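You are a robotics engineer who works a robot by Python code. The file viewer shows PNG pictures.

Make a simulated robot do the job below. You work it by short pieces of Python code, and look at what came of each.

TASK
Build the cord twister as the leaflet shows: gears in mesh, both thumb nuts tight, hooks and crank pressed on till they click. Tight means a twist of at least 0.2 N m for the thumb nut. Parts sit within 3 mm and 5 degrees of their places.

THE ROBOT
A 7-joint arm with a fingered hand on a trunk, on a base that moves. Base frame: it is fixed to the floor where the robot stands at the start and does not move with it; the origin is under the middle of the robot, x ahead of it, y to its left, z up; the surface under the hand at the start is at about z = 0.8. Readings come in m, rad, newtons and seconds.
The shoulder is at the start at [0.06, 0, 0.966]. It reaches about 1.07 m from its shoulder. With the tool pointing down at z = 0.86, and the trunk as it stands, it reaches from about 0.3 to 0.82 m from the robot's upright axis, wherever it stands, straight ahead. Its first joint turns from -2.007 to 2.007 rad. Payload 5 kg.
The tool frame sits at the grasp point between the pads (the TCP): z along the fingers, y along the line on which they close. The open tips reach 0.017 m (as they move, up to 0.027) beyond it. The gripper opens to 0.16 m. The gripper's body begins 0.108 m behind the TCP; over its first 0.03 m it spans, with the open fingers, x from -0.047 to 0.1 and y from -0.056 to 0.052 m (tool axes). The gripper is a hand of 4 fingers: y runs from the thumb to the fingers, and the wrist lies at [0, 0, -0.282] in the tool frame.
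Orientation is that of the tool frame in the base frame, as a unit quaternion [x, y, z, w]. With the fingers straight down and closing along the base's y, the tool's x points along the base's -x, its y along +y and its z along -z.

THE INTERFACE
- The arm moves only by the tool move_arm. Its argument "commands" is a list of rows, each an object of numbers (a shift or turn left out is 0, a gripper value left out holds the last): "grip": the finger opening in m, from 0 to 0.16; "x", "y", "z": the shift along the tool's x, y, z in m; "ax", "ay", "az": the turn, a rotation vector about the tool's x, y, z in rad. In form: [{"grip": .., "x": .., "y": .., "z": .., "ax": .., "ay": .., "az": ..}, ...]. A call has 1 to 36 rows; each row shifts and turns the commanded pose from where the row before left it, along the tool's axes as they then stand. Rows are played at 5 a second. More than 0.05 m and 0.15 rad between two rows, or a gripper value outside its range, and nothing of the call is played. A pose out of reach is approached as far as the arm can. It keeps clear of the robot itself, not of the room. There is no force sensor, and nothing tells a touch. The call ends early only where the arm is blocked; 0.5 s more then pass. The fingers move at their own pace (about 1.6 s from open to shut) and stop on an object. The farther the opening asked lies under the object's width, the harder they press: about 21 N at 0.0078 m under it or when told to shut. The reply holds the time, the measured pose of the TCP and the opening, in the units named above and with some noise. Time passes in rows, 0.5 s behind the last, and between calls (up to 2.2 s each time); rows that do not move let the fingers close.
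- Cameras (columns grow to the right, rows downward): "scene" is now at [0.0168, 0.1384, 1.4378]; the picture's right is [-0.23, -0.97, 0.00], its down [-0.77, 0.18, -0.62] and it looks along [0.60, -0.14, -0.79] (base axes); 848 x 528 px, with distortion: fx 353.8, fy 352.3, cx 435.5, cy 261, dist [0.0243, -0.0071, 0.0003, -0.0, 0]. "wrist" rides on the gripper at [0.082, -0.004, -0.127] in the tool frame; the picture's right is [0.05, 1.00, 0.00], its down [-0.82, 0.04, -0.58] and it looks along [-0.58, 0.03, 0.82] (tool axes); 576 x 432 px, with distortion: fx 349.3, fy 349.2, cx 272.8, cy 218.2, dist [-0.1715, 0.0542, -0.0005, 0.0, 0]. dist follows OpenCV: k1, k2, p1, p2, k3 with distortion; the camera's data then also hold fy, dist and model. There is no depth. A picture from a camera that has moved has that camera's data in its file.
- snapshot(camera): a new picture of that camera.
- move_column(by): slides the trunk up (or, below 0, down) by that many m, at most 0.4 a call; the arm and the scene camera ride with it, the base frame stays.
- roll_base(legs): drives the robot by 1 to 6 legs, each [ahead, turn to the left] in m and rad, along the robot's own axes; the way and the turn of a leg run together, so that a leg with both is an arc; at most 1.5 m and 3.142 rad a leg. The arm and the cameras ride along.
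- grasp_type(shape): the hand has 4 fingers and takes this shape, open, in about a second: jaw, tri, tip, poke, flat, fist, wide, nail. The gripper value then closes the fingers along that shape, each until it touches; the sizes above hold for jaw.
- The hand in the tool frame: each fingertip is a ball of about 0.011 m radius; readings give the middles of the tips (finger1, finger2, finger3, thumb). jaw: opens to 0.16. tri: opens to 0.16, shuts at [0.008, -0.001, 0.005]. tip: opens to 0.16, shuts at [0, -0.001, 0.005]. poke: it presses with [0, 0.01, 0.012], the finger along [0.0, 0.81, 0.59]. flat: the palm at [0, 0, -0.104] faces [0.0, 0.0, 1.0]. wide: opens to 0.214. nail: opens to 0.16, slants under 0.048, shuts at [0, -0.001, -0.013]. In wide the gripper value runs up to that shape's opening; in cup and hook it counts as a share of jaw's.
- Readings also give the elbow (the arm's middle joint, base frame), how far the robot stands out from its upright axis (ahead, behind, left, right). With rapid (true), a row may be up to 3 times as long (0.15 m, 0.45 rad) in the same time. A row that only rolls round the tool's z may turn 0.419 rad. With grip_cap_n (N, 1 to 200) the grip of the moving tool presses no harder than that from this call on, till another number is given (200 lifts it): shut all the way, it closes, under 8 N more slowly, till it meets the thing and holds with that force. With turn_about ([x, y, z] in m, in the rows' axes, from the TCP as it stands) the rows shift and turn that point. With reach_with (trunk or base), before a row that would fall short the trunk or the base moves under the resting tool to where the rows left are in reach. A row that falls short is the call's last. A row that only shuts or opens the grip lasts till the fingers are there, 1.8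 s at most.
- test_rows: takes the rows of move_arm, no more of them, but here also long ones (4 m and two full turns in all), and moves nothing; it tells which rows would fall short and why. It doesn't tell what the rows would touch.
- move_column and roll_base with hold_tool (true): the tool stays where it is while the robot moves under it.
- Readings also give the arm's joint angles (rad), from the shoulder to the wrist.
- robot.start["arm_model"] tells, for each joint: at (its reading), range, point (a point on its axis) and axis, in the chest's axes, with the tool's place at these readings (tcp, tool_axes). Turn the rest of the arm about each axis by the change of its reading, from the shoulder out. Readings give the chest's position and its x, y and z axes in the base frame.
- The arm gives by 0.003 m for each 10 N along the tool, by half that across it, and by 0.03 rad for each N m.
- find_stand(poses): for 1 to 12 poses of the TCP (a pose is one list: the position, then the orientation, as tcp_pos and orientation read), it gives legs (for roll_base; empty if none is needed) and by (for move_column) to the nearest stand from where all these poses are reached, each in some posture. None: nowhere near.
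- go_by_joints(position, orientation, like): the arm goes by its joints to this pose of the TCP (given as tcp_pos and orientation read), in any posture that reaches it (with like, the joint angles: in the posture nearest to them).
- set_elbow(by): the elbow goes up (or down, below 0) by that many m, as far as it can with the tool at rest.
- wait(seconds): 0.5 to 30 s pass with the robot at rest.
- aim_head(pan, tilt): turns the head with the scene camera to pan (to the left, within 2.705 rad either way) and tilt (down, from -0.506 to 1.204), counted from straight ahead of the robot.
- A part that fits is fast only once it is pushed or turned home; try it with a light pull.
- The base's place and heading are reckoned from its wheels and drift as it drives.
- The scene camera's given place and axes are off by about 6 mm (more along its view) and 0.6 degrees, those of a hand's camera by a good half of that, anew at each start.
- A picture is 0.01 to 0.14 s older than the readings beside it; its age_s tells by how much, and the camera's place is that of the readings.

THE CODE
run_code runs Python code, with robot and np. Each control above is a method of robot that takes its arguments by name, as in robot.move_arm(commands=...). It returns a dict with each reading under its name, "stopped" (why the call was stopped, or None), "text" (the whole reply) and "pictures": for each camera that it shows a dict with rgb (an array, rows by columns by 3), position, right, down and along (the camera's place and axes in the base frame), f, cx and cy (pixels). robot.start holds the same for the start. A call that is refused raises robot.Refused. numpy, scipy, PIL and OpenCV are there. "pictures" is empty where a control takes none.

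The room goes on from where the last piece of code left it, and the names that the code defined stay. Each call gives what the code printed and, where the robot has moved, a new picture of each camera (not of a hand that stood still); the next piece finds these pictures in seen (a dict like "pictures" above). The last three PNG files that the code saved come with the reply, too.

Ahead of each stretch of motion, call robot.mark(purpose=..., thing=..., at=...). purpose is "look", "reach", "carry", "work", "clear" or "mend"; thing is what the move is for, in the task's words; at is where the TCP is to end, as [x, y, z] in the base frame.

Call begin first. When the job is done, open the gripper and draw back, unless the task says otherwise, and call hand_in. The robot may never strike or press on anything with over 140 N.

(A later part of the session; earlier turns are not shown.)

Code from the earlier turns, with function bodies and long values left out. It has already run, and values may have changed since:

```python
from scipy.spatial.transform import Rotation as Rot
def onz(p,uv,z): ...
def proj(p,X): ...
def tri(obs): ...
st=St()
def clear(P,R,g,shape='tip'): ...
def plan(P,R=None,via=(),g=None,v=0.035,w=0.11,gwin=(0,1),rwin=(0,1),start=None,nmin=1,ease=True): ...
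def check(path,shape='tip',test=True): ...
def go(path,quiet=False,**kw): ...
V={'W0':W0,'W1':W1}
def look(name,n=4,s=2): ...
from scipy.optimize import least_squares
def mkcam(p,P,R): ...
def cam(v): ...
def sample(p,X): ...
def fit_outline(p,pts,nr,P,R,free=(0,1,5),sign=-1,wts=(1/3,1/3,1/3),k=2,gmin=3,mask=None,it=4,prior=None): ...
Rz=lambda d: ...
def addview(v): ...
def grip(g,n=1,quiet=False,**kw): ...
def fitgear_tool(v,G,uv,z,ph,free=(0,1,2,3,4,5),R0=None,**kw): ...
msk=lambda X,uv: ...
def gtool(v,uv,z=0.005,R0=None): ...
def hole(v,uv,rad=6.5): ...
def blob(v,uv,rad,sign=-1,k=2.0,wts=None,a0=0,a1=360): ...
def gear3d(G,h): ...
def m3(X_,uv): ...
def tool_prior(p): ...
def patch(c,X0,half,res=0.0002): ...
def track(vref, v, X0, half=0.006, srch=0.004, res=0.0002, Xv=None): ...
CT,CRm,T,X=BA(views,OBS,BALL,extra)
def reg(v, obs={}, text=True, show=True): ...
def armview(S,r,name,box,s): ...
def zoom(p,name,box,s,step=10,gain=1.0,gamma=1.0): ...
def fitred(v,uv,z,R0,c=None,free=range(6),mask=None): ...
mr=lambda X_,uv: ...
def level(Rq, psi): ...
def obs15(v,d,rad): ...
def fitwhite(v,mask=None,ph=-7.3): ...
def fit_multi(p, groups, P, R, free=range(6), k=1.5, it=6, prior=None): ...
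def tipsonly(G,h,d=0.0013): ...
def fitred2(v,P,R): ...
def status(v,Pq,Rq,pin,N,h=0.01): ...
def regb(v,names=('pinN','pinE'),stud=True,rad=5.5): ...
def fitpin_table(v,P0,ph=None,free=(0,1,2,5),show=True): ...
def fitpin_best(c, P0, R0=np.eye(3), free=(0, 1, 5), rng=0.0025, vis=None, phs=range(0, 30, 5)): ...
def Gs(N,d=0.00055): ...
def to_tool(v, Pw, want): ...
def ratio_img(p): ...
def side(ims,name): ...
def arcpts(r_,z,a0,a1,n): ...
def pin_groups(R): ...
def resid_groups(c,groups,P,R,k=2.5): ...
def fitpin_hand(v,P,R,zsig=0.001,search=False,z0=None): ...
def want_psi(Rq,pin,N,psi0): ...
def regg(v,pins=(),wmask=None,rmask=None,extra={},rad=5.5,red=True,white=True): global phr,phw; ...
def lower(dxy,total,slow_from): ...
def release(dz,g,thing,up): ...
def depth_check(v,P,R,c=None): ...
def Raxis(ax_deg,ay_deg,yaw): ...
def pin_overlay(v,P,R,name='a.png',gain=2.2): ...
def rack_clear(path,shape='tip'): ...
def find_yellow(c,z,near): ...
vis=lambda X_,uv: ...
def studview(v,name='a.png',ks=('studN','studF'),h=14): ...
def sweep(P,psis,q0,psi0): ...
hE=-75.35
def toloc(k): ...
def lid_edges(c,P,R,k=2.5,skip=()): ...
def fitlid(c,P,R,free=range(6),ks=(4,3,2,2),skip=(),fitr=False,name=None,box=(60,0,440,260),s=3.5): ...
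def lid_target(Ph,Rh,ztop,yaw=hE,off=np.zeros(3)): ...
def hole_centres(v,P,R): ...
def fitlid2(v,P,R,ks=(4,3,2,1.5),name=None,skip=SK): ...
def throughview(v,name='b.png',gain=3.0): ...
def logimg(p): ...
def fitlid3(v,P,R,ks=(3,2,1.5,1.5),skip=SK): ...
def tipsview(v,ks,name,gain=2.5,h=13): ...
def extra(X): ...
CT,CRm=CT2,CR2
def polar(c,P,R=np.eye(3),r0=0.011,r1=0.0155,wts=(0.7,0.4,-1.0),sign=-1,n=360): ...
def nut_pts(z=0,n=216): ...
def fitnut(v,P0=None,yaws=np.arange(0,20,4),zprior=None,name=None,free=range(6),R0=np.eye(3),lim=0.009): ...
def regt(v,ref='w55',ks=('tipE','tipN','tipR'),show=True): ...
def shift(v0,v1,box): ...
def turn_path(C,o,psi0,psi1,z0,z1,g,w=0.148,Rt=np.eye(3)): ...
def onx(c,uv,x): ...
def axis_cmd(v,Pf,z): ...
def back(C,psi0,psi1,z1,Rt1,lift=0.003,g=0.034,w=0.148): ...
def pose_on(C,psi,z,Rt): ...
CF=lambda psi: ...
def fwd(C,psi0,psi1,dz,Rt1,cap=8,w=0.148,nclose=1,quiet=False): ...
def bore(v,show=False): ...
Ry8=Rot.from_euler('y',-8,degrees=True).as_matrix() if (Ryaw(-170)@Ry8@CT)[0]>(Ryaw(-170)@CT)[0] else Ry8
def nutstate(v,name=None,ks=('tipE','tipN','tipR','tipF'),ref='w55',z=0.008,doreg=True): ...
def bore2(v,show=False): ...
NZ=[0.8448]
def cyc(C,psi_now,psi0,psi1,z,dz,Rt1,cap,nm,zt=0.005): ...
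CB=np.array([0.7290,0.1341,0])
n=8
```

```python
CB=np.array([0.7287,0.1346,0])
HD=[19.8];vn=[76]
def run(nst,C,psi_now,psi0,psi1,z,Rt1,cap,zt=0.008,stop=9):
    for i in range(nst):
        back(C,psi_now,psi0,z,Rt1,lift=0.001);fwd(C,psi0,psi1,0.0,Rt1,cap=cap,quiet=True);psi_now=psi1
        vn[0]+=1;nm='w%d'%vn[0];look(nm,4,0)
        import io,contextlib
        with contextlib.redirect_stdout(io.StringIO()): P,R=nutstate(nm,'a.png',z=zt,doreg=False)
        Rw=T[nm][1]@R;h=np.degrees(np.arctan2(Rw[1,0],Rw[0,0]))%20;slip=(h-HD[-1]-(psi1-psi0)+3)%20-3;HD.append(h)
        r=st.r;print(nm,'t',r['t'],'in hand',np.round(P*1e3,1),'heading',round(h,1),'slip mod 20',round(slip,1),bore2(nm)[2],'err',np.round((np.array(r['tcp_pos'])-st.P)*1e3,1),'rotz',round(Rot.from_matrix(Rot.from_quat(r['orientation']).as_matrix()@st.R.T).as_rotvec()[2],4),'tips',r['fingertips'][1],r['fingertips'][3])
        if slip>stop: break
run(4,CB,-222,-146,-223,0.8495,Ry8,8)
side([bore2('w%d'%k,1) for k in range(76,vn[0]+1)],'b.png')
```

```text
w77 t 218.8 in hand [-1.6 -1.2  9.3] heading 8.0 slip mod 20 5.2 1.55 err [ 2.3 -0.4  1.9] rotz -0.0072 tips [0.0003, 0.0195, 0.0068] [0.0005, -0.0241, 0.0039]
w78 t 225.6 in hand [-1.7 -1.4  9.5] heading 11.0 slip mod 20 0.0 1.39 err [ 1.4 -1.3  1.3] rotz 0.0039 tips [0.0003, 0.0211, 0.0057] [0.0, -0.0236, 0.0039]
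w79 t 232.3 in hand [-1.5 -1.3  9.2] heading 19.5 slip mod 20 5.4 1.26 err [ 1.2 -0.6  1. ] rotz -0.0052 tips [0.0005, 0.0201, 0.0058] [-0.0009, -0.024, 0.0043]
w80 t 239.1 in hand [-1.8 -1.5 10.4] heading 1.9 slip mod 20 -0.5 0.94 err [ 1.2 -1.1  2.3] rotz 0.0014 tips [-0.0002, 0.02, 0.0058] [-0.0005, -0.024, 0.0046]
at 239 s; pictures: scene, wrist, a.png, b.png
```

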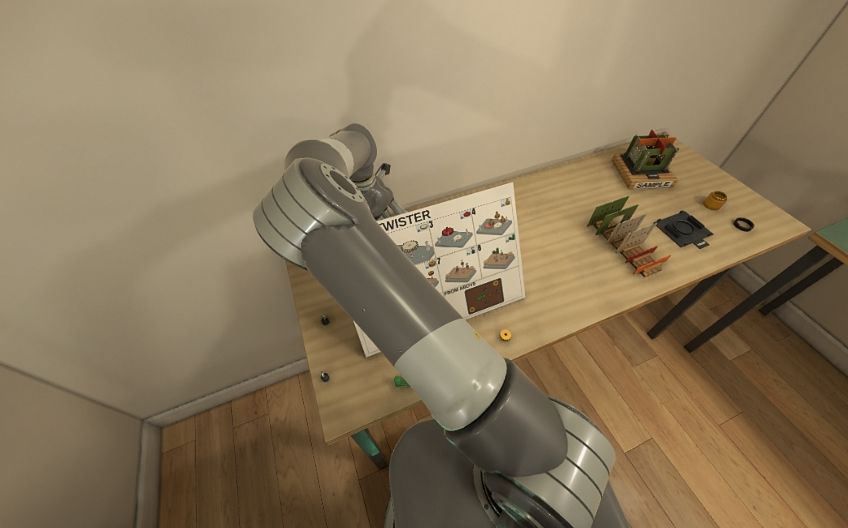

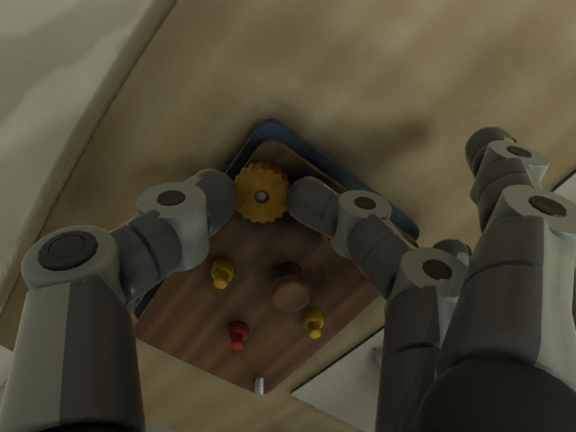

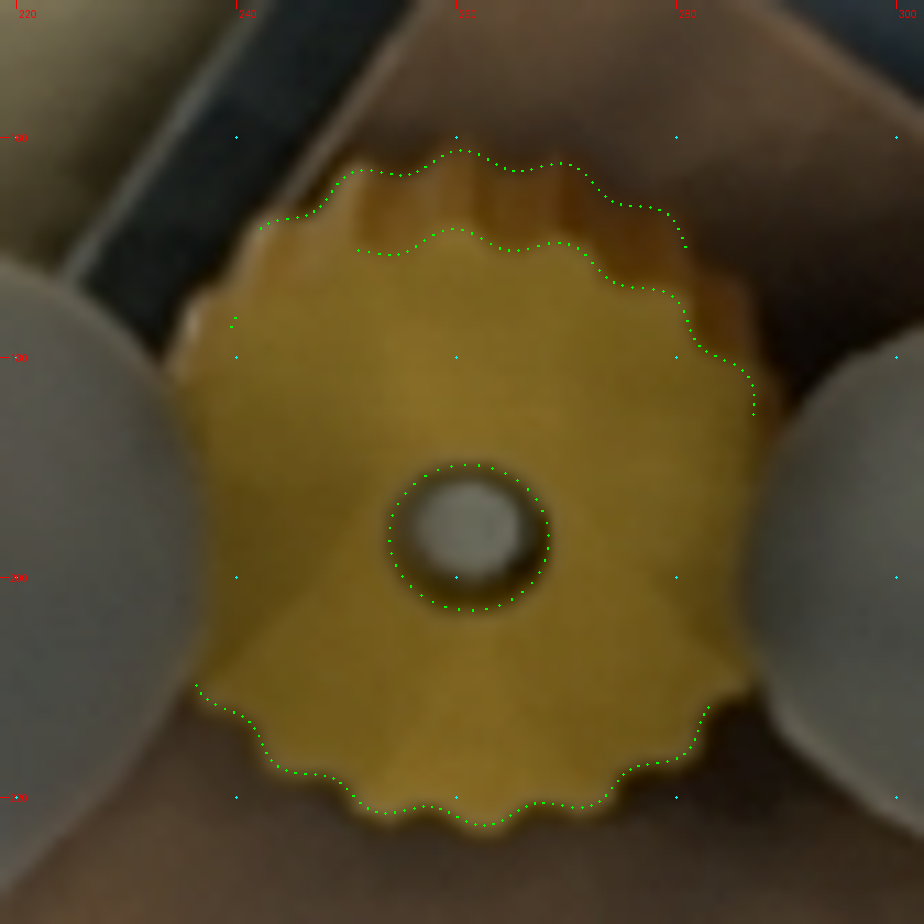

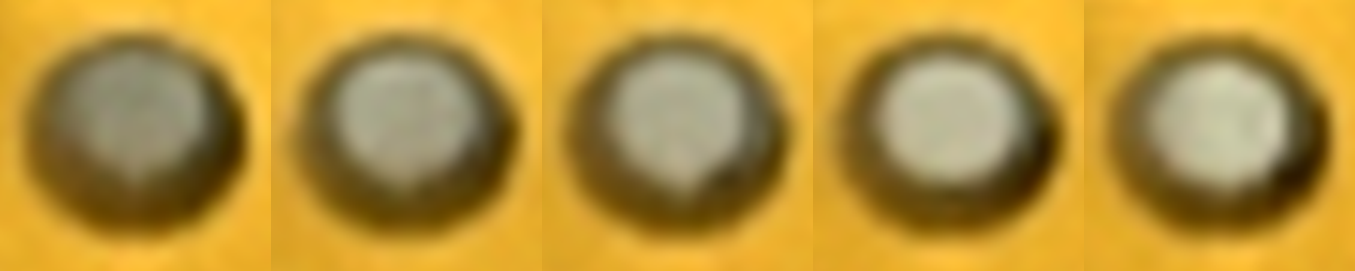

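```python
back(CB,-223,-146,0.8495,Ry8,lift=0.001)
look('w81',4,0);addview('w81');r1=st.r
go([(st.P+[0,0,-dz],st.R,st.g) for dz in (0.0015,0.003)])
look('w82',4,0);addview('w82')
def relpose(v0,v1,pts,half=0.004,show=True):
    # pose of the hand in v1, from patches round known points, taking v0's pose as right
    obs=[]
    for p,h in pts:
        u=proj(cam(v0),p)
        if not(15<u[0]<561 and 15<u[1]<417): continue
        u_,sc=track(v0,v1,p,h,0.004,0.00015)
        if sc>0.85: obs.append((p,u_))
    P0,R0=T[v1]
    def ap(x): return P0+x[:3],Rot.from_rotvec(x[3:]).as_matrix()@R0
    def f(x):
        P,R=ap(x);c=mkcam(V[v1],P+R@CT,R@CRm);return np.concatenate([x[:3]/0.002,x[3:]/0.003]+[(proj(c,p)-u)/0.15 for p,u in obs])
    so=least_squares(f,np.zeros(6),x_scale=0.001,loss='soft_l1',f_scale=2);T[v1]=ap(so.x)
    if show: print(v0,v1,len(obs),'moved mm',np.round((T[v1][0]-T[v0][0])*1e3,2),'cmd',np.round((V[v1]['cmd'][0]-V[v0]['cmd'][0])*1e3,2),'turn',np.round(Rot.from_matrix(T[v1][1]@T[v0][1].T).as_rotvec(),4),'res',np.round(so.fun[6:]*0.15,1))
Rl=Rz(hE);LC=[X['pinC']*[1,1,0]+[0,0,0.828]+Rl@np.array([a,b,0]) for a,b in ((0.0524,-0.0504),(0.0524,0.0506),(-0.0983,0.0506))]
PTS=[(X[k],0.0042) for k in ('tipE','tipF','tipR','tipN')]+[(p,0.007) for p in LC]
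relpose('w81','w82',PTS)
print(r1['fingertips'],st.r['fingertips'])
for v in ('w81','w82'): nutstate(v,z=0.007,doreg=False) if False else print(fitnut(v,P0=np.array([-0.001,-0.001,0.007]),R0=Raxis(-8,0,0))[0])
```

```text
t 242.8 cmd [0.7286 0.1335 0.8465] err mm [ 1.  -2.4  2.6] rot err [-0.003  -0.0057 -0.0036] open 0.0344 q [-0.403, 0.874, -0.36, 1.405, 0.206, 0.946, 0.609] chest [0.0006, 0.0006, 1.1153]
w81 w82 6 moved mm [-0.01 -0.09 -1.52] cmd [ 0.  0. -3.] turn [ 0.0023  0.002  -0.0039] res [-0.1 -0.   0.1  0.5  0.2 -0.4 -0.7  1.9  0.  -0.1  0.1 -0.2]
[[0.0301, 0.1244, -0.0158], [0.0003, 0.0278, 0.0059], [-0.0297, 0.1243, -0.0152], [0.0002, -0.0299, 0.0039]] [[0.0301, 0.1244, -0.0158], [0.0003, 0.0278, 0.0059], [-0.0297, 0.1243, -0.0152], [0.0002, -0.0299, 0.0039]]
w81 P [-0.02 -0.61  4.7 ] axis deg [-0.3  1.9] yaw 8.9 {'n': [18, 9, 10, 18], 'rms': 0.58, 'bias': array([0.9 , 0.15, 0.58, 0.13])}
[-0.     -0.0006  0.0047]
w82 P [-0.63 -2.02  8.27] axis deg [-8.4 -0.4] yaw 12.3 {'n': [74, 68, 36, 50], 'rms': 0.22, 'bias': array([0.19, 0.26, 0.07, 0.2 ])}
[-0.0006 -0.002   0.0083]
at 243 s; pictures: scene, wrist
```

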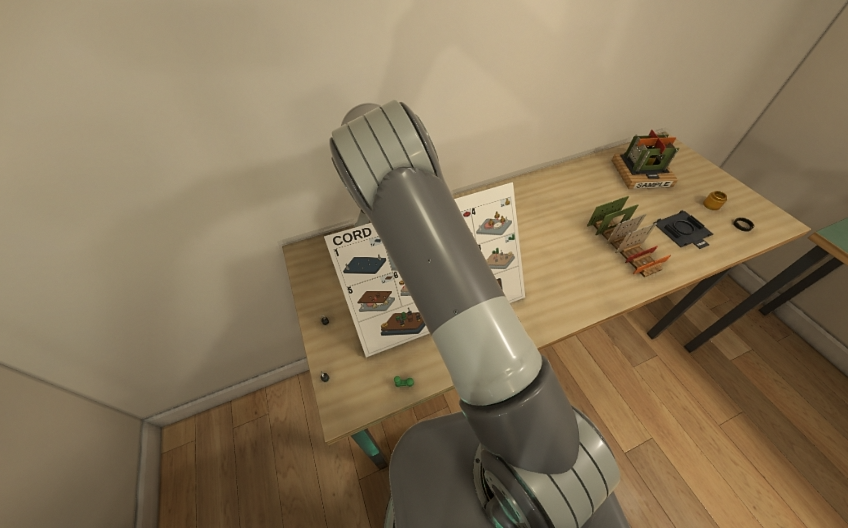

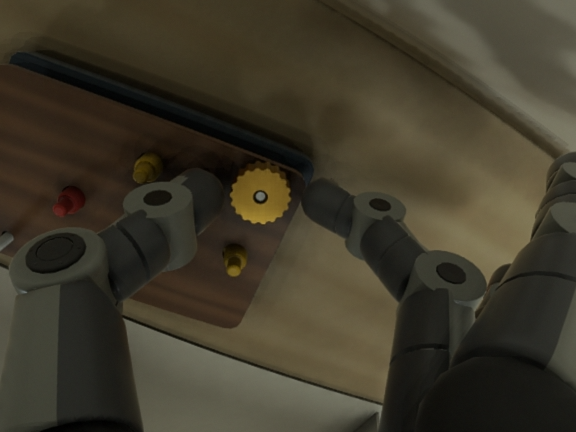

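```python
CB=np.array([0.7285,0.1350,0])
def run(nst,C,psi_now,psi0,psi1,z,Rt1,cap,zt=0.008,stop=9,first_back=True,nclose=1):
    for i in range(nst):
        if i or first_back: back(C,psi_now,psi0,z,Rt1,lift=0.0015)
        fwd(C,psi0,psi1,0.0,Rt1,cap=cap,quiet=True,nclose=nclose);psi_now=psi1
        vn[0]+=1;nm='w%d'%vn[0];look(nm,4,0)
        import io,contextlib
        with contextlib.redirect_stdout(io.StringIO()): P,R=nutstate(nm,'a.png',z=zt,doreg=False)
        Rw=T[nm][1]@R;h=np.degrees(np.arctan2(Rw[1,0],Rw[0,0]))%20;slip=(h-HD[-1]-(psi1-psi0)+3)%20-3;HD.append(h)
        r=st.r;print(nm,'t',r['t'],'in hand',np.round(P*1e3,1),'heading',round(h,1),'slip mod 20',round(slip,1),bore2(nm)[2],'err',np.round((np.array(r['tcp_pos'])-st.P)*1e3,1),'rotz',round(Rot.from_matrix(Rot.from_quat(r['orientation']).as_matrix()@st.R.T).as_rotvec()[2],4),'tips',r['fingertips'][1],r['fingertips'][3])
        if slip>stop: break
vn[0]=82;NZ[0]=0.8425
go([(*pose_on(CB,-146,0.8483,Ry8),0.034)],quiet=True)
run(3,CB,-146,-146,-223,0.8483,Ry8,8,first_back=False)
side([bore2('w%d'%k,1) for k in [80]+list(range(83,vn[0]+1))],'b.png')
```

```text
w83 t 246.7 in hand [-1.4 -1.4  9.1] heading 9.9 slip mod 20 5.0 0.73 err [ 1.1 -0.4  1.7] rotz -0.0008 tips [0.0, 0.0201, 0.0064] [-0.0002, -0.0247, 0.0038]
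w84 t 253.2 in hand [-1.2 -1.4  8.7] heading 12.0 slip mod 20 -0.9 0.44 err [ 1.1 -1.7  1.3] rotz -0.007 tips [-0.0011, 0.0204, 0.0061] [-0.0004, -0.0247, 0.004]
w85 t 259.7 in hand [-1.4 -1.7  8.4] heading 19.5 slip mod 20 4.6 0.42 err [ 1.9 -1.4  0.3] rotz -0.0071 tips [0.0001, 0.02, 0.0056] [-0.0004, -0.025, 0.0037]
at 260 s; pictures: scene, wrist, a.png, b.png
```

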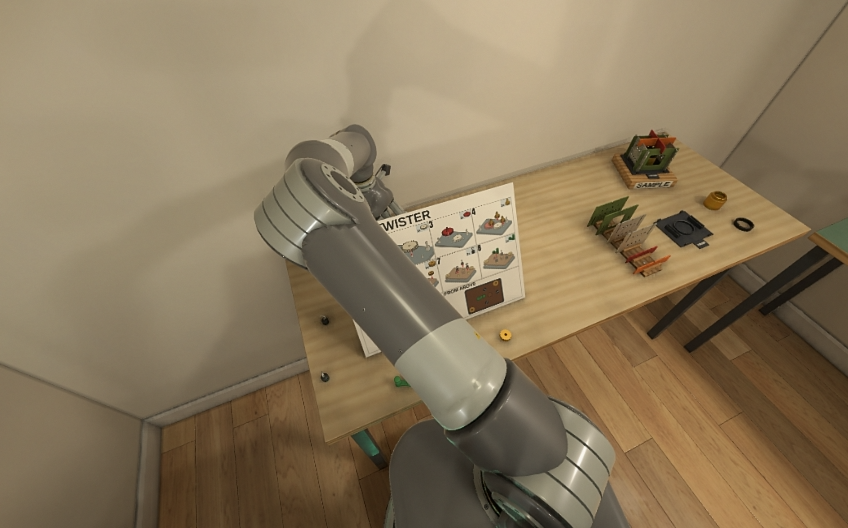

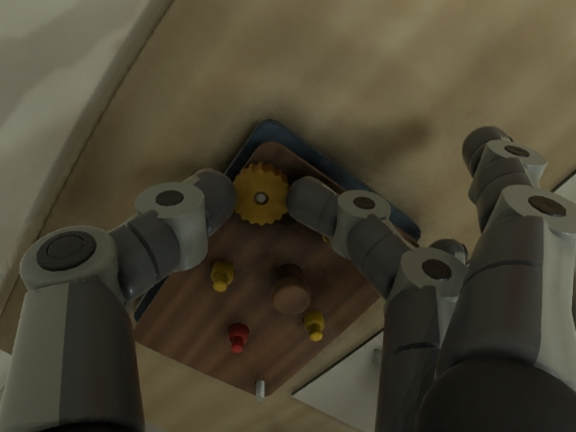

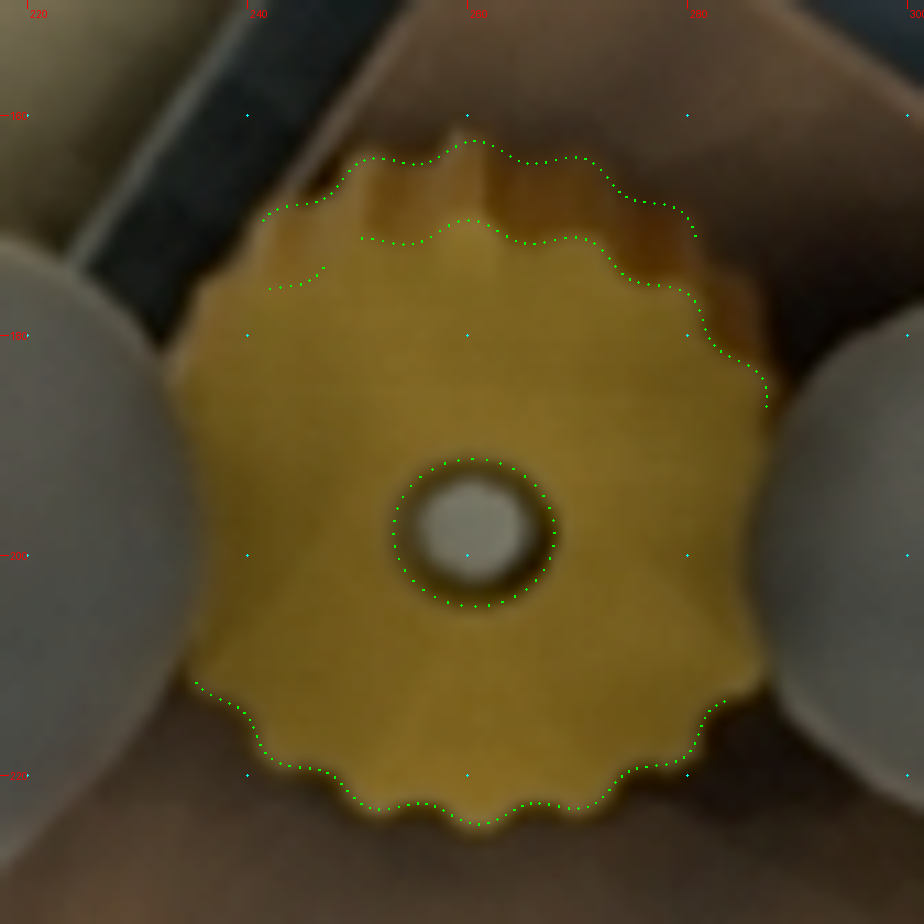

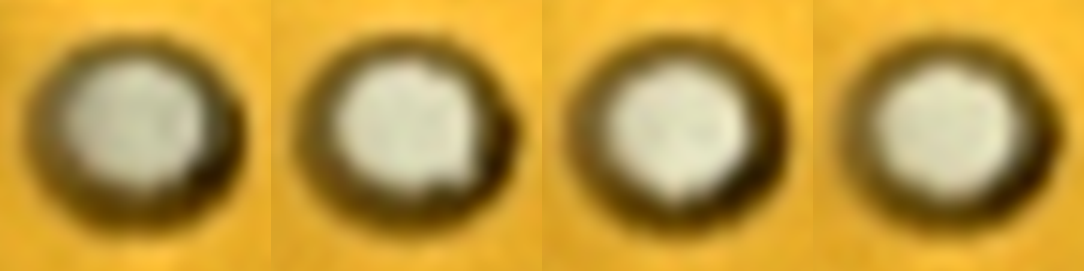

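```python
v0=vn[0]
run(3,CB,-223,-146,-221,0.8482,Ry8,8)
side([bore2('w%d'%k,1) for k in list(range(v0,vn[0]+1))],'b.png')
```

```text
w86 t 266.2 in hand [-1.1 -1.6  9. ] heading 4.2 slip mod 20 -0.3 0.04 err [ 1.7 -2.4  1.1] rotz 0.0011 tips [-0.0005, 0.0203, 0.0062] [-0.0005, -0.0253, 0.0041]
w87 t 272.6 in hand [-1.7 -1.5  8.9] heading 14.9 slip mod 20 5.7 -0.1 err [ 1.2 -1.9  1.2] rotz -0.0012 tips [0.0003, 0.0199, 0.0066] [0.0003, -0.025, 0.0038]
w88 t 279.0 in hand [-2.5 -2.   9.8] heading 18.1 slip mod 20 -1.8 -0.12 err [ 2.9 -1.6  0.6] rotz 0.0035 tips [0.0001, 0.0193, 0.0044] [0.0, -0.0246, 0.0029]
at 279 s; pictures: scene, wrist, a.png, b.png
```

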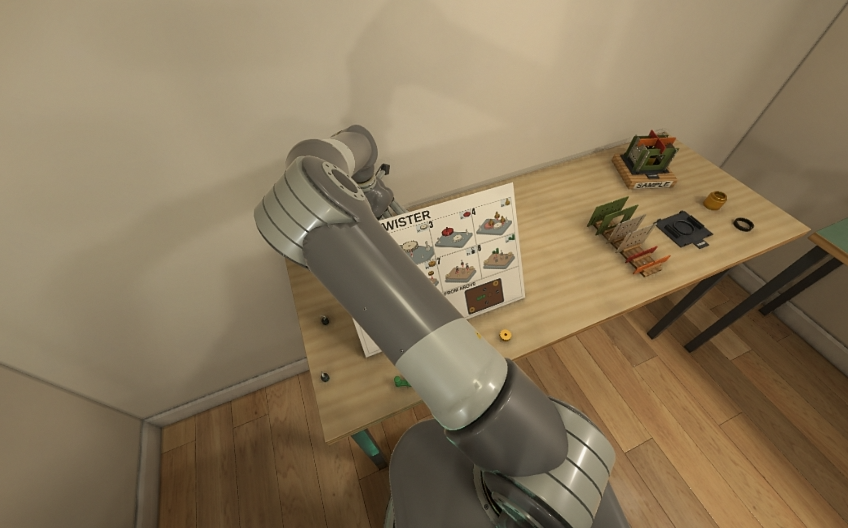

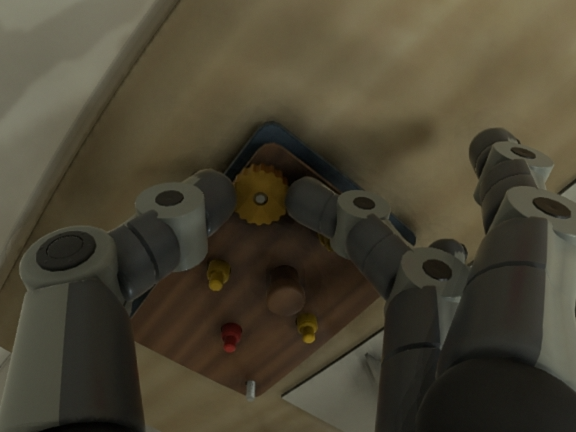

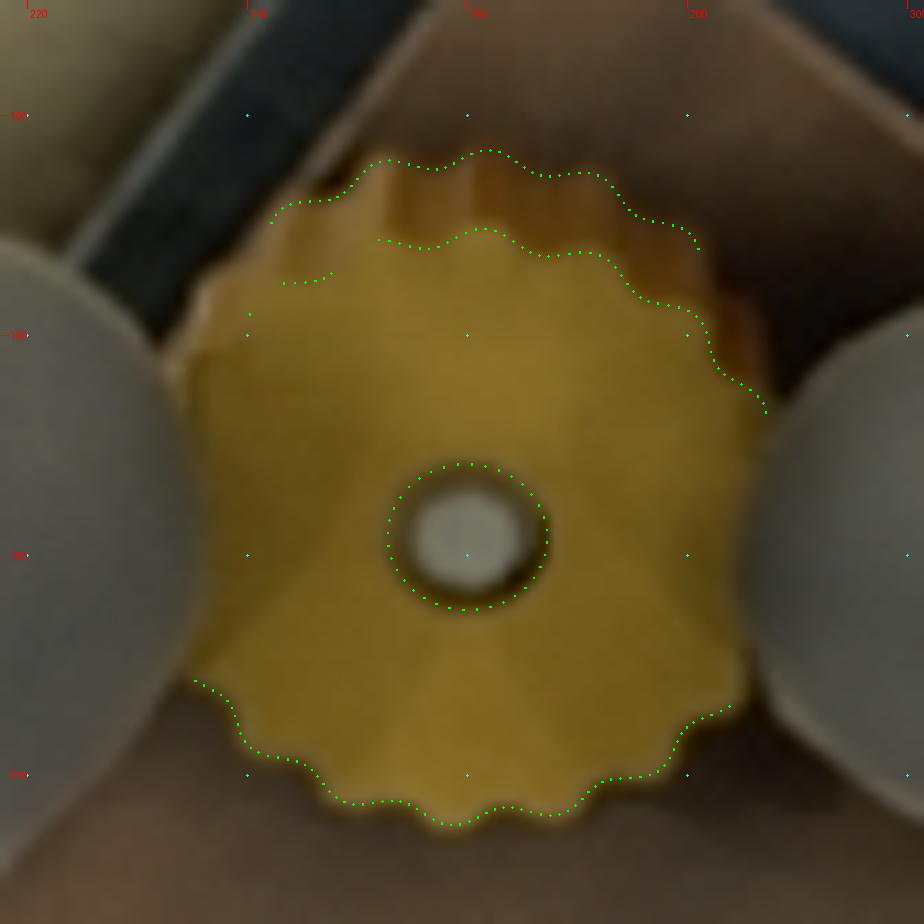

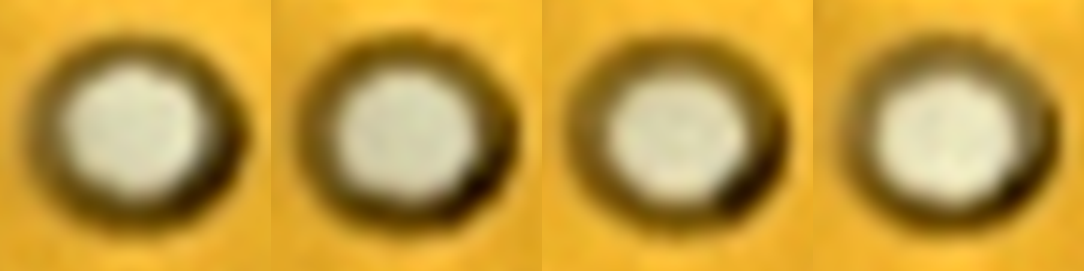

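```python
CB=np.array([0.7283,0.1354,0])
back(CB,-221,-146,0.8480,Ry8,lift=0.0015)
look('w89',4,0);nutstate('w89',z=0.008,doreg=False);print(bore2('w89'))
go([(st.P,st.R,0.0)]*4,grip_cap_n=200)
look('w90',4,0);nutstate('w90',z=0.008,doreg=False)
go([(*pose_on(CB,ps,st.P[2],Ry8),0.0) for ps in (-150,-154)])
look('w91',4,0);nutstate('w91','a.png',z=0.008,doreg=False);print(bore2('w91'))
```

```text
w89 P [-0.16 -1.81  9.17] axis deg [-8. -0.] yaw 16.0 {'n': [75, 69, 36, 50], 'rms': 0.21, 'bias': array([0.26, 0.25, 0.06, 0.05])}
  world top [729.58 133.72 840.22] cmd frame [728.17 136.41 838.9 ] lobe heading 18.3 tips [[0.0293, 0.1228, -0.0154], [-0.0004, 0.027, 0.0059], [-0.0297, 0.1223, -0.0125], [0.0005, -0.0295, 0.004]]
(array([0.04, 0.05]), 'tip below top mm', np.float64(-0.05))
t 284.2 cmd [0.7282 0.1343 0.848 ] err mm [ 1.2 -3.4 -0.3] rot err [ 0.0024 -0.004   0.0006] open 0.0228 q [-0.393, 0.871, -0.349, 1.412, 0.208, 0.941, 0.602] chest [-0.0004, 0.0005, 1.1162]
w90 P [ 0.31 -1.16  9.46] axis deg [-8.4  0.1] yaw 15.7 {'n': [73, 69, 36, 48], 'rms': 0.2, 'bias': array([0.23, 0.21, 0.07, 0.22])}
  world top [730.33 132.27 839.5 ] cmd frame [728.95 136.15 838.67] lobe heading 18.3 tips [[0.0303, 0.099, 0.0031], [-0.0001, 0.0197, 0.0065], [-0.03, 0.1031, 0.0011], [-0.0002, -0.0244, 0.0036]]
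t 285.0 cmd [0.7281 0.1343 0.848 ] err mm [ 1.  -3.2  0. ] rot err [0.0033 0.0046 0.0059] open 0.0227 q [-0.431, 0.878, -0.394, 1.412, 0.227, 0.946, 0.733] chest [-0.0006, 0.0005, 1.1162]
w91 P [ 0.37 -1.19  9.78] axis deg [-8.1  0.2] yaw 10.7 {'n': [74, 68, 36, 46], 'rms': 0.17, 'bias': array([0.26, 0.18, 0.08, 0.22])}
  world top [730.47 132.24 838.71] cmd frame [729.13 136.12 838.37] lobe heading 15.7 tips [[0.0291, 0.0956, 0.0033], [0.0005, 0.0191, 0.0058], [-0.0294, 0.1006, 0.0025], [-0.0002, -0.0244, 0.0036]]
(array([-0.02,  0.18]), 'tip below top mm', np.float64(-0.21))
at 285 s; pictures: scene, wrist, a.png
```

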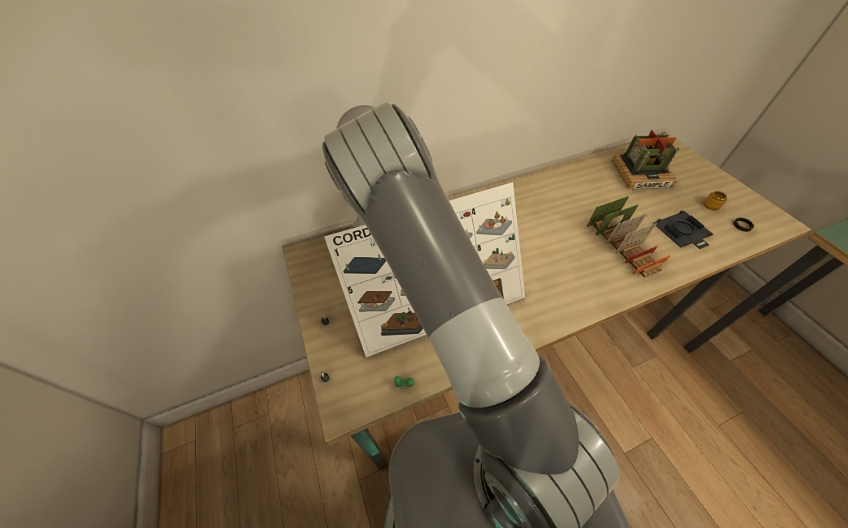

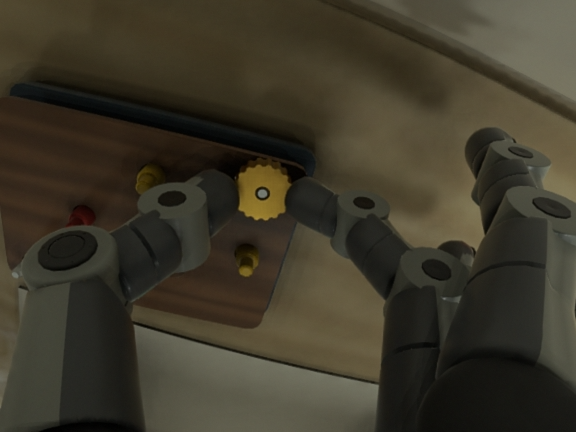

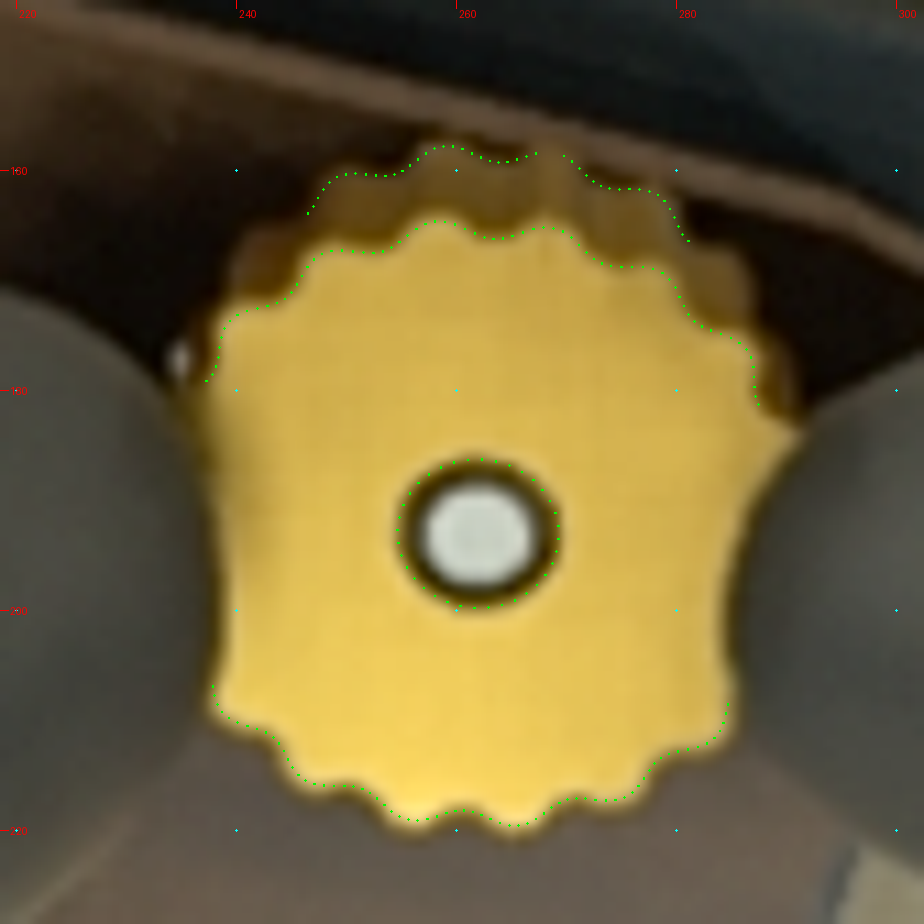

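```python
for i,ps in enumerate((-162,-170)):
    go([(*pose_on(CB,p_,st.P[2],Ry8),0.0) for p_ in (ps+4,ps)])
    nm='w%d'%(92+i);look(nm,4,0);nutstate(nm,'a.png',z=0.008,doreg=False);print(bore2(nm))
```

```text
t 285.8 cmd [0.7279 0.1343 0.848 ] err mm [ 0.4 -3.3  0.9] rot err [0.0015 0.002  0.0061] open 0.0227 q [-0.468, 0.881, -0.44, 1.422, 0.253, 0.939, 0.866] chest [-0.0006, 0.0005, 1.1162]
w92 P [ 0.45 -1.61 10.65] axis deg [-7.9  0.2] yaw 7.7 {'n': [71, 66, 36, 50], 'rms': 0.2, 'bias': array([0.3 , 0.22, 0.11, 0.26])}
  world top [729.96 132.9  839.01] cmd frame [729.28 136.46 837.51] lobe heading 10.7 tips [[0.0291, 0.0956, 0.0033], [-0.0004, 0.0177, 0.0049], [-0.0294, 0.1006, 0.0025], [-0.0002, -0.0244, 0.0036]]
(array([-4.27, -1.36]), 'tip below top mm', np.float64(1.5))
t 286.7 cmd [0.7278 0.1344 0.848 ] err mm [ 2.3 -4.7  6.7] rot err [-0.0018 -0.0053  0.0021] open 0.0184 q [-0.51, 0.888, -0.494, 1.422, 0.272, 0.944, 1.004] chest [-0.0015, 0.0012, 1.1157]
Traceback (most recent call last):
  File "code96", line 12, in fitnut
    o=fit_multi(c,G,P0,R0@Rz(y),free=free,prior=pr,it=5)
  File "code42", line 19, in fit_multi
    so=least_squares(f,np.zeros(len(free)+len(D)),loss='soft_l1',f_scale=0.3,x_scale=np.r_[[0.001 if j<3 else 0.02 for j in free],np.ones(len(D))])
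  File "code42", line 16, in f
    P2,R2=ap(x);o=[((proj(p,a@R2.T+P2)-e)*nv).sum(1)+x[len(free)+j] for j,(a,e,nv) in enumerate(D)]+[(x[len(free):]-0.25)*2]
                     ~~~~^^^^^^^^^^^^^
  File "code2", line 18, in proj
    uv=uv.reshape(-1,2)
       ^^^^^^^^^^
AttributeError: 'NoneType' object has no attribute 'reshape'
at 287 s; pictures: scene, wrist, a.png
```

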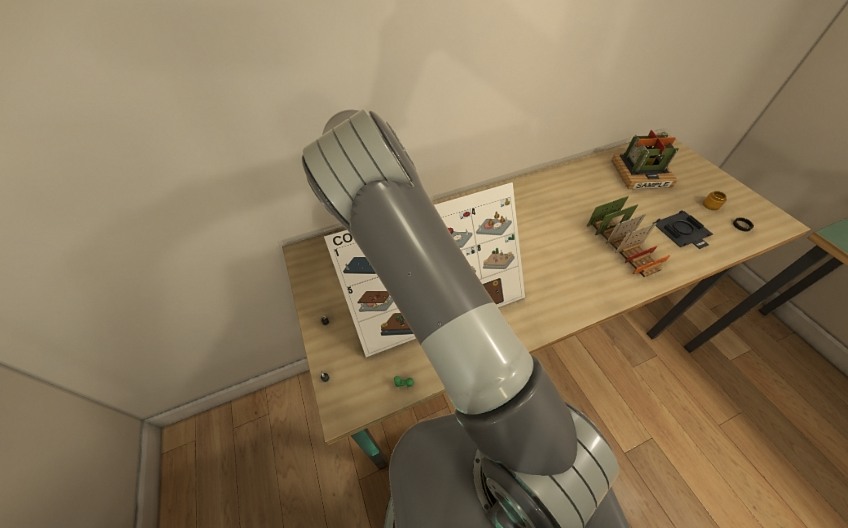

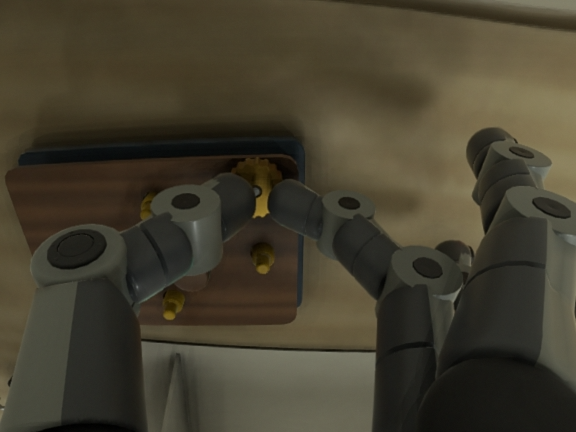

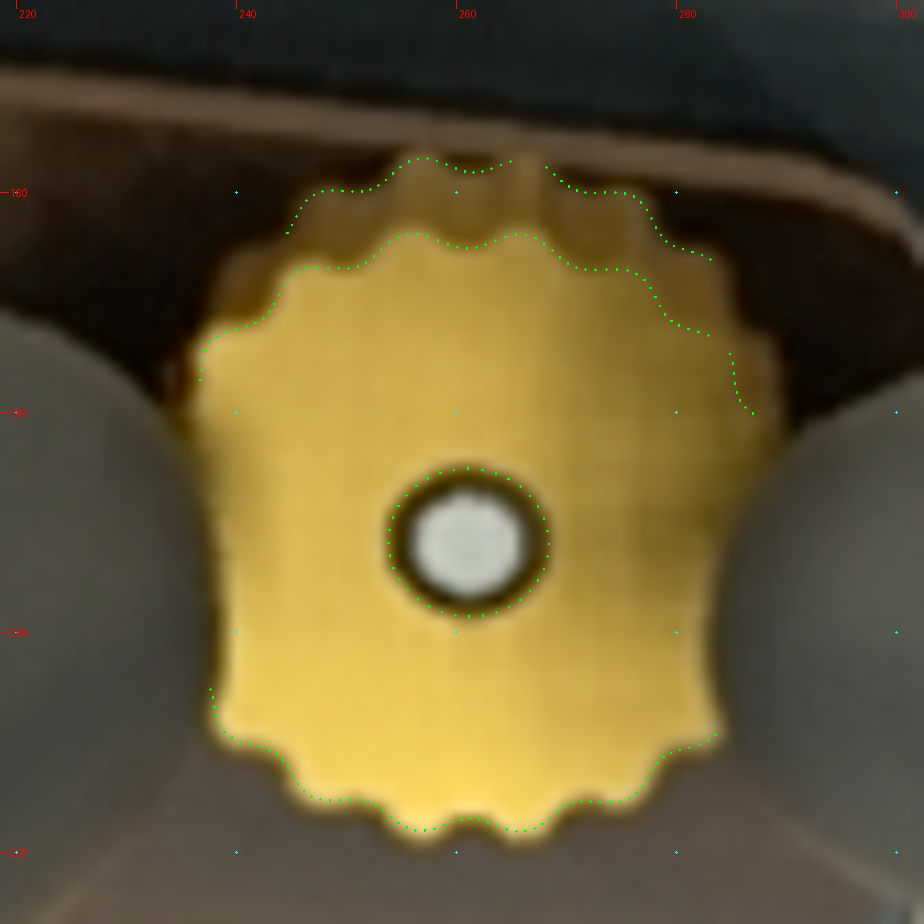

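```python
Rt3=Rot.from_euler('x',-3,degrees=True).as_matrix()
CA=np.array([0.7305,0.1345,0])
Pe,Re=pose_on(CA,10,0.8455,Rt3)
pa=[(st.P+[0,0,0.007],st.R,0.004),(st.P+[0,0,0.009],st.R,0.02),(st.P+[0,0,0.013],st.R,0.036)]
pb=plan(Pe+[0,0,0.010],Re,via=[st.P+[-0.005,0,0.06],(0.62,0.115,0.895),(0.615,0.113,0.895),Pe+[-0.005,0,0.062]],g=0.036,rwin=(0.03,0.88),w=0.147,start=pa[-1])
check(pb,test=False)
for p,r_,g in pb: print(np.round(p,3),np.round(clear(p,r_,g),3),end=' | ')
for a,b in (('w71','w91'),('w72','w92'),('w70','w89'),('w89','w90')):
    addview(a);addview(b);relpose(a,b,PTS)
```

```text
rows 34 min clear leaf,wall,arm,-ikerr [ 0.0491  0.0105  0.0839 -0.    ] q end [-0.04  0.94  0.24  1.22 -0.49  1.18 -1.8 ] q7 range [-1.8   1.01]
[0.727 0.134 0.863] [0.1   0.015] | [0.727 0.134 0.866] [0.101 0.016] | [0.726 0.134 0.869] [0.1   0.017] | [0.724 0.134 0.872] [0.098 0.02 ] | [0.722 0.134 0.875] [0.096 0.024] | [0.718 0.133 0.878] [0.094 0.03 ] | [0.714 0.132 0.881] [0.091 0.028] | [0.71  0.132 0.884] [0.088 0.022] | [0.705 0.131 0.886] [0.084 0.017] | [0.7   0.13  0.889] [0.081 0.013] | [0.694 0.129 0.89 ] [0.077 0.011] | [0.688 0.127 0.892] [0.071 0.01 ] | [0.682 0.126 0.893] [0.066 0.013] | [0.675 0.125 0.895] [0.06  0.017] | [0.669 0.124 0.896] [0.055 0.025] | [0.662 0.123 0.896] [0.049 0.033] | [0.66  0.122 0.896] [0.049 0.032] | [0.667 0.123 0.895] [0.057 0.025] | [0.674 0.125 0.894] [0.063 0.021] | [0.68  0.126 0.893] [0.063 0.019] | [0.686 0.127 0.891] [0.063 0.019] | [0.693 0.128 0.889] [0.064 0.022] | [0.698 0.129 0.887] [0.067 0.027] | [0.704 0.131 0.885] [0.07  0.033] | [0.709 0.131 0.883] [0.074 0.04 ] | [0.714 0.132 0.88 ] [0.079 0.048] | [0.718 0.133 0.877] [0.084 0.053] | [0.722 0.134 0.873] [0.09  0.049] | [0.725 0.134 0.87 ] [0.094 0.046] | [0.727 0.135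 0.867] [0.098 0.044] | [0.729 0.135 0.863] [0.101 0.042] | [0.73  0.135 0.86 ] [0.103 0.041] | [0.73  0.135 0.858] [0.105 0.041] | [0.73  0.135 0.856] [0.106 0.04 ] | w71 w91 5 moved mm [0.11 0.98 2.02] cmd [-0.9  1.3 -0.2] turn [-0.0294 -0.0034  0.0089] res [ 2.1  1.4 -0.3 -0.5 -0.  -0.2  0.8 -0.2 -1.5  1.6]
w72 w92 6 moved mm [-0.78 -0.14  1.92] cmd [-0.9  1.3 -0.1] turn [-0.0125  0.0007  0.0074] res [ 1.   0.6 -0.5 -4.1 -0.  -3.6  1.5  0.5  0.1 -0.2 -1.4  0.3]
w70 w89 5 moved mm [-0.92 -0.87 -0.38] cmd [-0.9  1.3 -0.5] turn [ 0.0014 -0.0065  0.0005] res [ 0.1 -0.2 -0.1  0.2 -0.3 -1.2  0.3  0.1 -0.   0.3]
w89 w90 3 moved mm [-0.63 -0.09 -0.05] cmd [0. 0. 0.] turn [ 0.0052  0.0037 -0.0059] res [ 0.2 -0.1 -0.   0.1 -0.2  0. ]
at 287 s; pictures: none, as the robot has not moved
```

```python
robot.mark(purpose='mend',thing='thumb nut',at=[float(x) for x in Pe])
go(pa+pb,grip_cap_n=200)
look('w94',4,2);print(st.r['robot x, y, heading'])
addview('w94');tipsview('w94',['tipE','tipF','tipR','tipN'],'b.png',gain=2.5)
nutstate('w94','a.png',z=0.015,doreg=False);
```

```text
t 294.7 cmd [0.7304 0.1351 0.8555] err mm [ 1.1 -4.2 -0.3] rot err [-0.0023  0.0012 -0.0002] open 0.0357 q [-0.044, 0.935, 0.225, 1.222, -0.48, 1.178, -1.805] chest [0.0007, 0.0009, 1.1158]
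[-0.0011, 0.0023, 0.001]
tipE [258.5 101.7]
tipF [383.2 167.9]
tipR [469.7  98.7]
tipN [404.1  14.9]
w94 P [-1.9   2.1  16.21] axis deg [ 0.3 -2.7] yaw 0.9 {'n': [76, 70, 36, 62], 'rms': 0.17, 'bias': array([ 0.4 ,  0.2 ,  0.12, -0.09])}
  world top [732.55 135.01 839.44] cmd frame [731.75 138.37 839.43] lobe heading 9.2 tips [[0.0297, 0.1243, -0.0154], [-0.0004, 0.0289, 0.0064], [-0.0298, 0.1234, -0.0155], [0.0005, -0.0308, 0.0043]]
at 295 s; pictures: scene, wrist, w94.png, b.png, a.png
```

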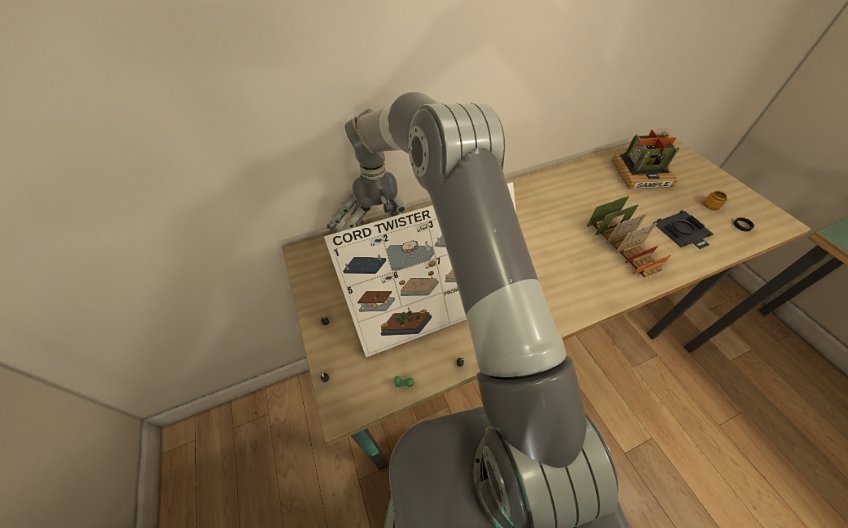

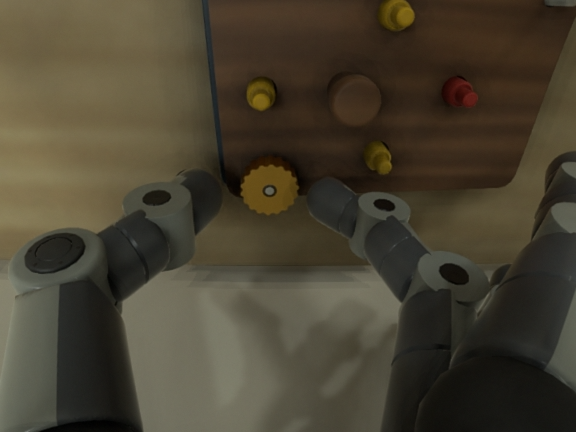

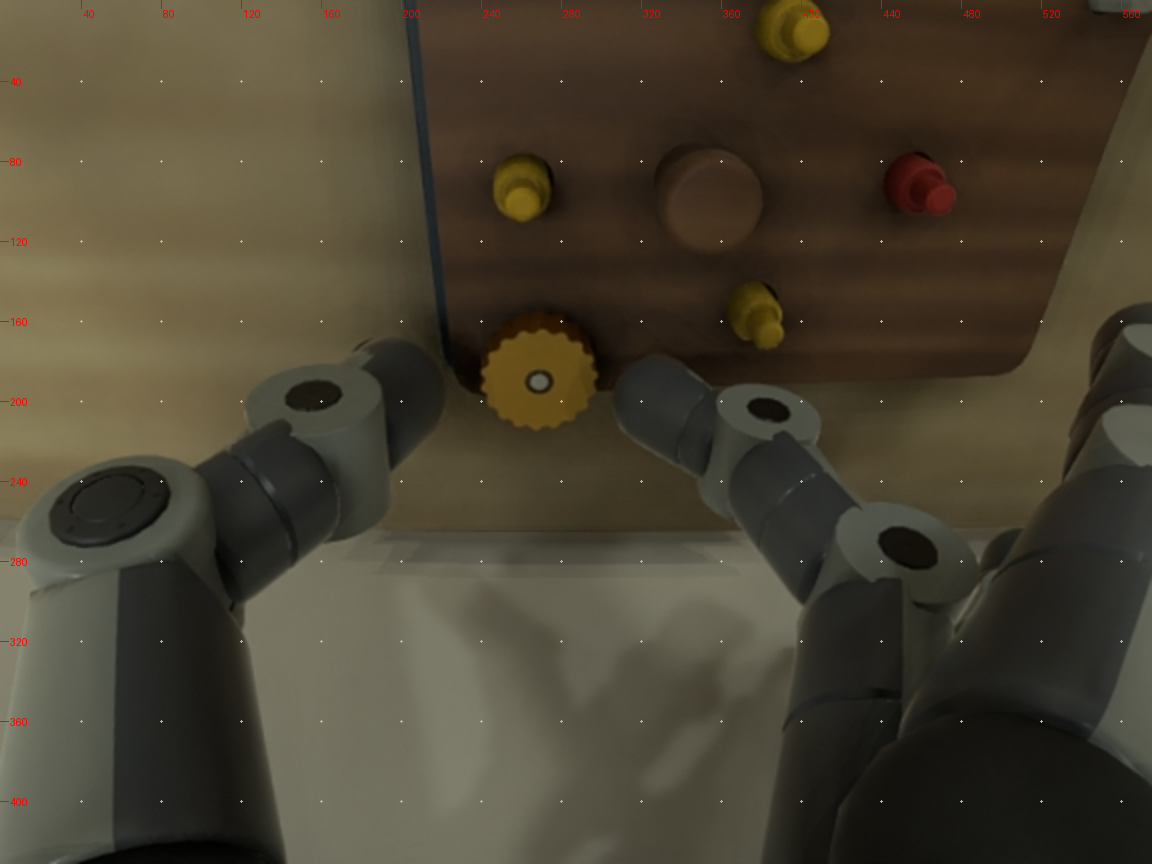

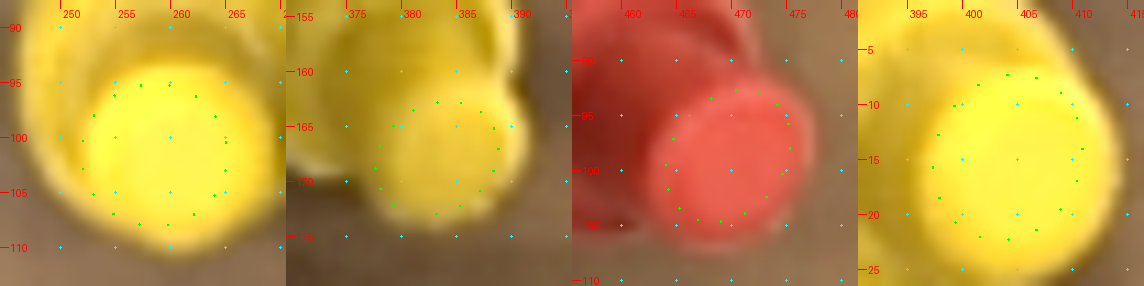

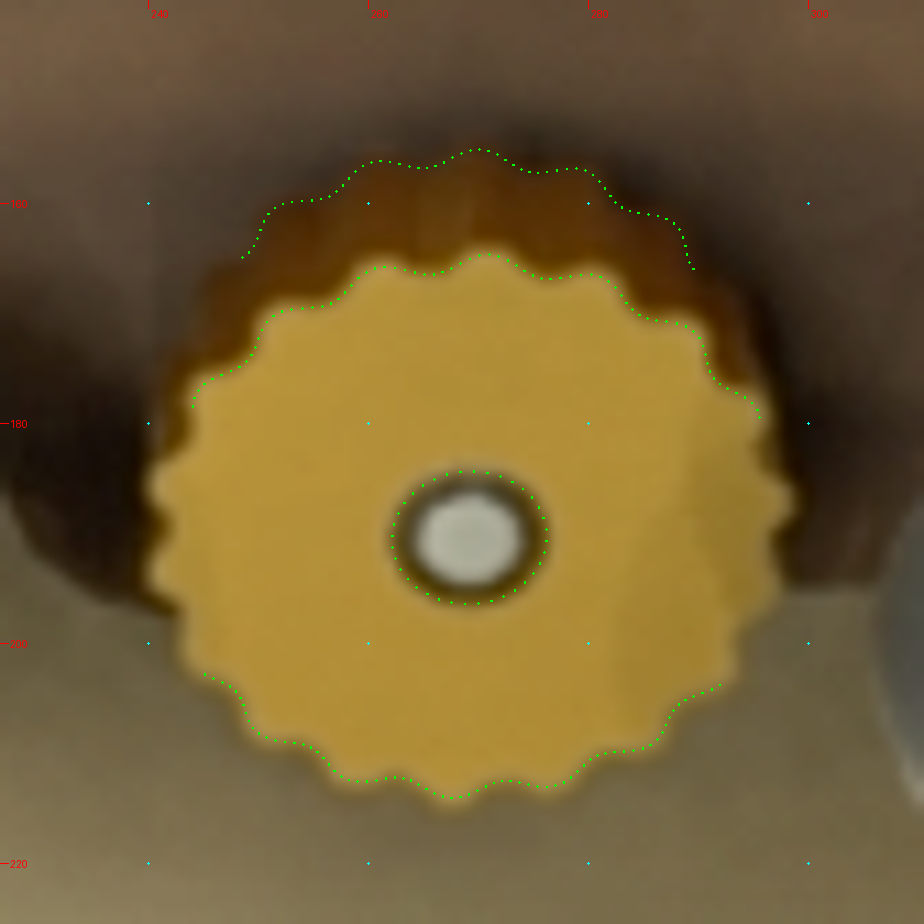

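```python
reg('w94',dict(tipE=(260,101.6),tipF=(384.2,167.8),tipR=(470,99.3),tipN=(405,15.8)),text=False)
u=hole('w94',(269.3,190.4));print(u,onz(cam('w94'),u,0.8423),tri([cam('w94'),cam('w66')],[u,(260.6,190.4)]) if 0 else '')
def anchor(v):
    d=T[v][0]-st.P;st.P=T[v][0].copy();V[v]['cmd']=(st.P.copy(),st.R.copy());print('re-anchored by',np.round(d*1e3,2),'rot',np.round(Rot.from_matrix(T[v][1]@st.R.T).as_rotvec(),4))
anchor('w94')
CA=onz(cam('w94'),u,0.8423)*[1,1,0];print(CA, pose_on(CA,10,0.8455,Rt3)[0]-st.P)
```

```text
reg ['tipE', 'tipF', 'tipR', 'tipN'] shift mm [-0.11 -0.61  0.58 -0.14  0.14  0.77] res [ 0.1  0.2 -0.2  0.1  0.1 -0.2  0.  -0.1] pose-cmd [ 0.7  -3.92  0.6 ]
[269.2294 190.4552] [0.7311 0.134  0.8423] 
re-anchored by [ 0.7  -3.92  0.6 ] rot [-0.0036  0.0006  0.0022]
[0.7311 0.134  0.    ] [-0.0001  0.0035 -0.0106]
at 295 s; pictures: none, as the robot has not moved
```

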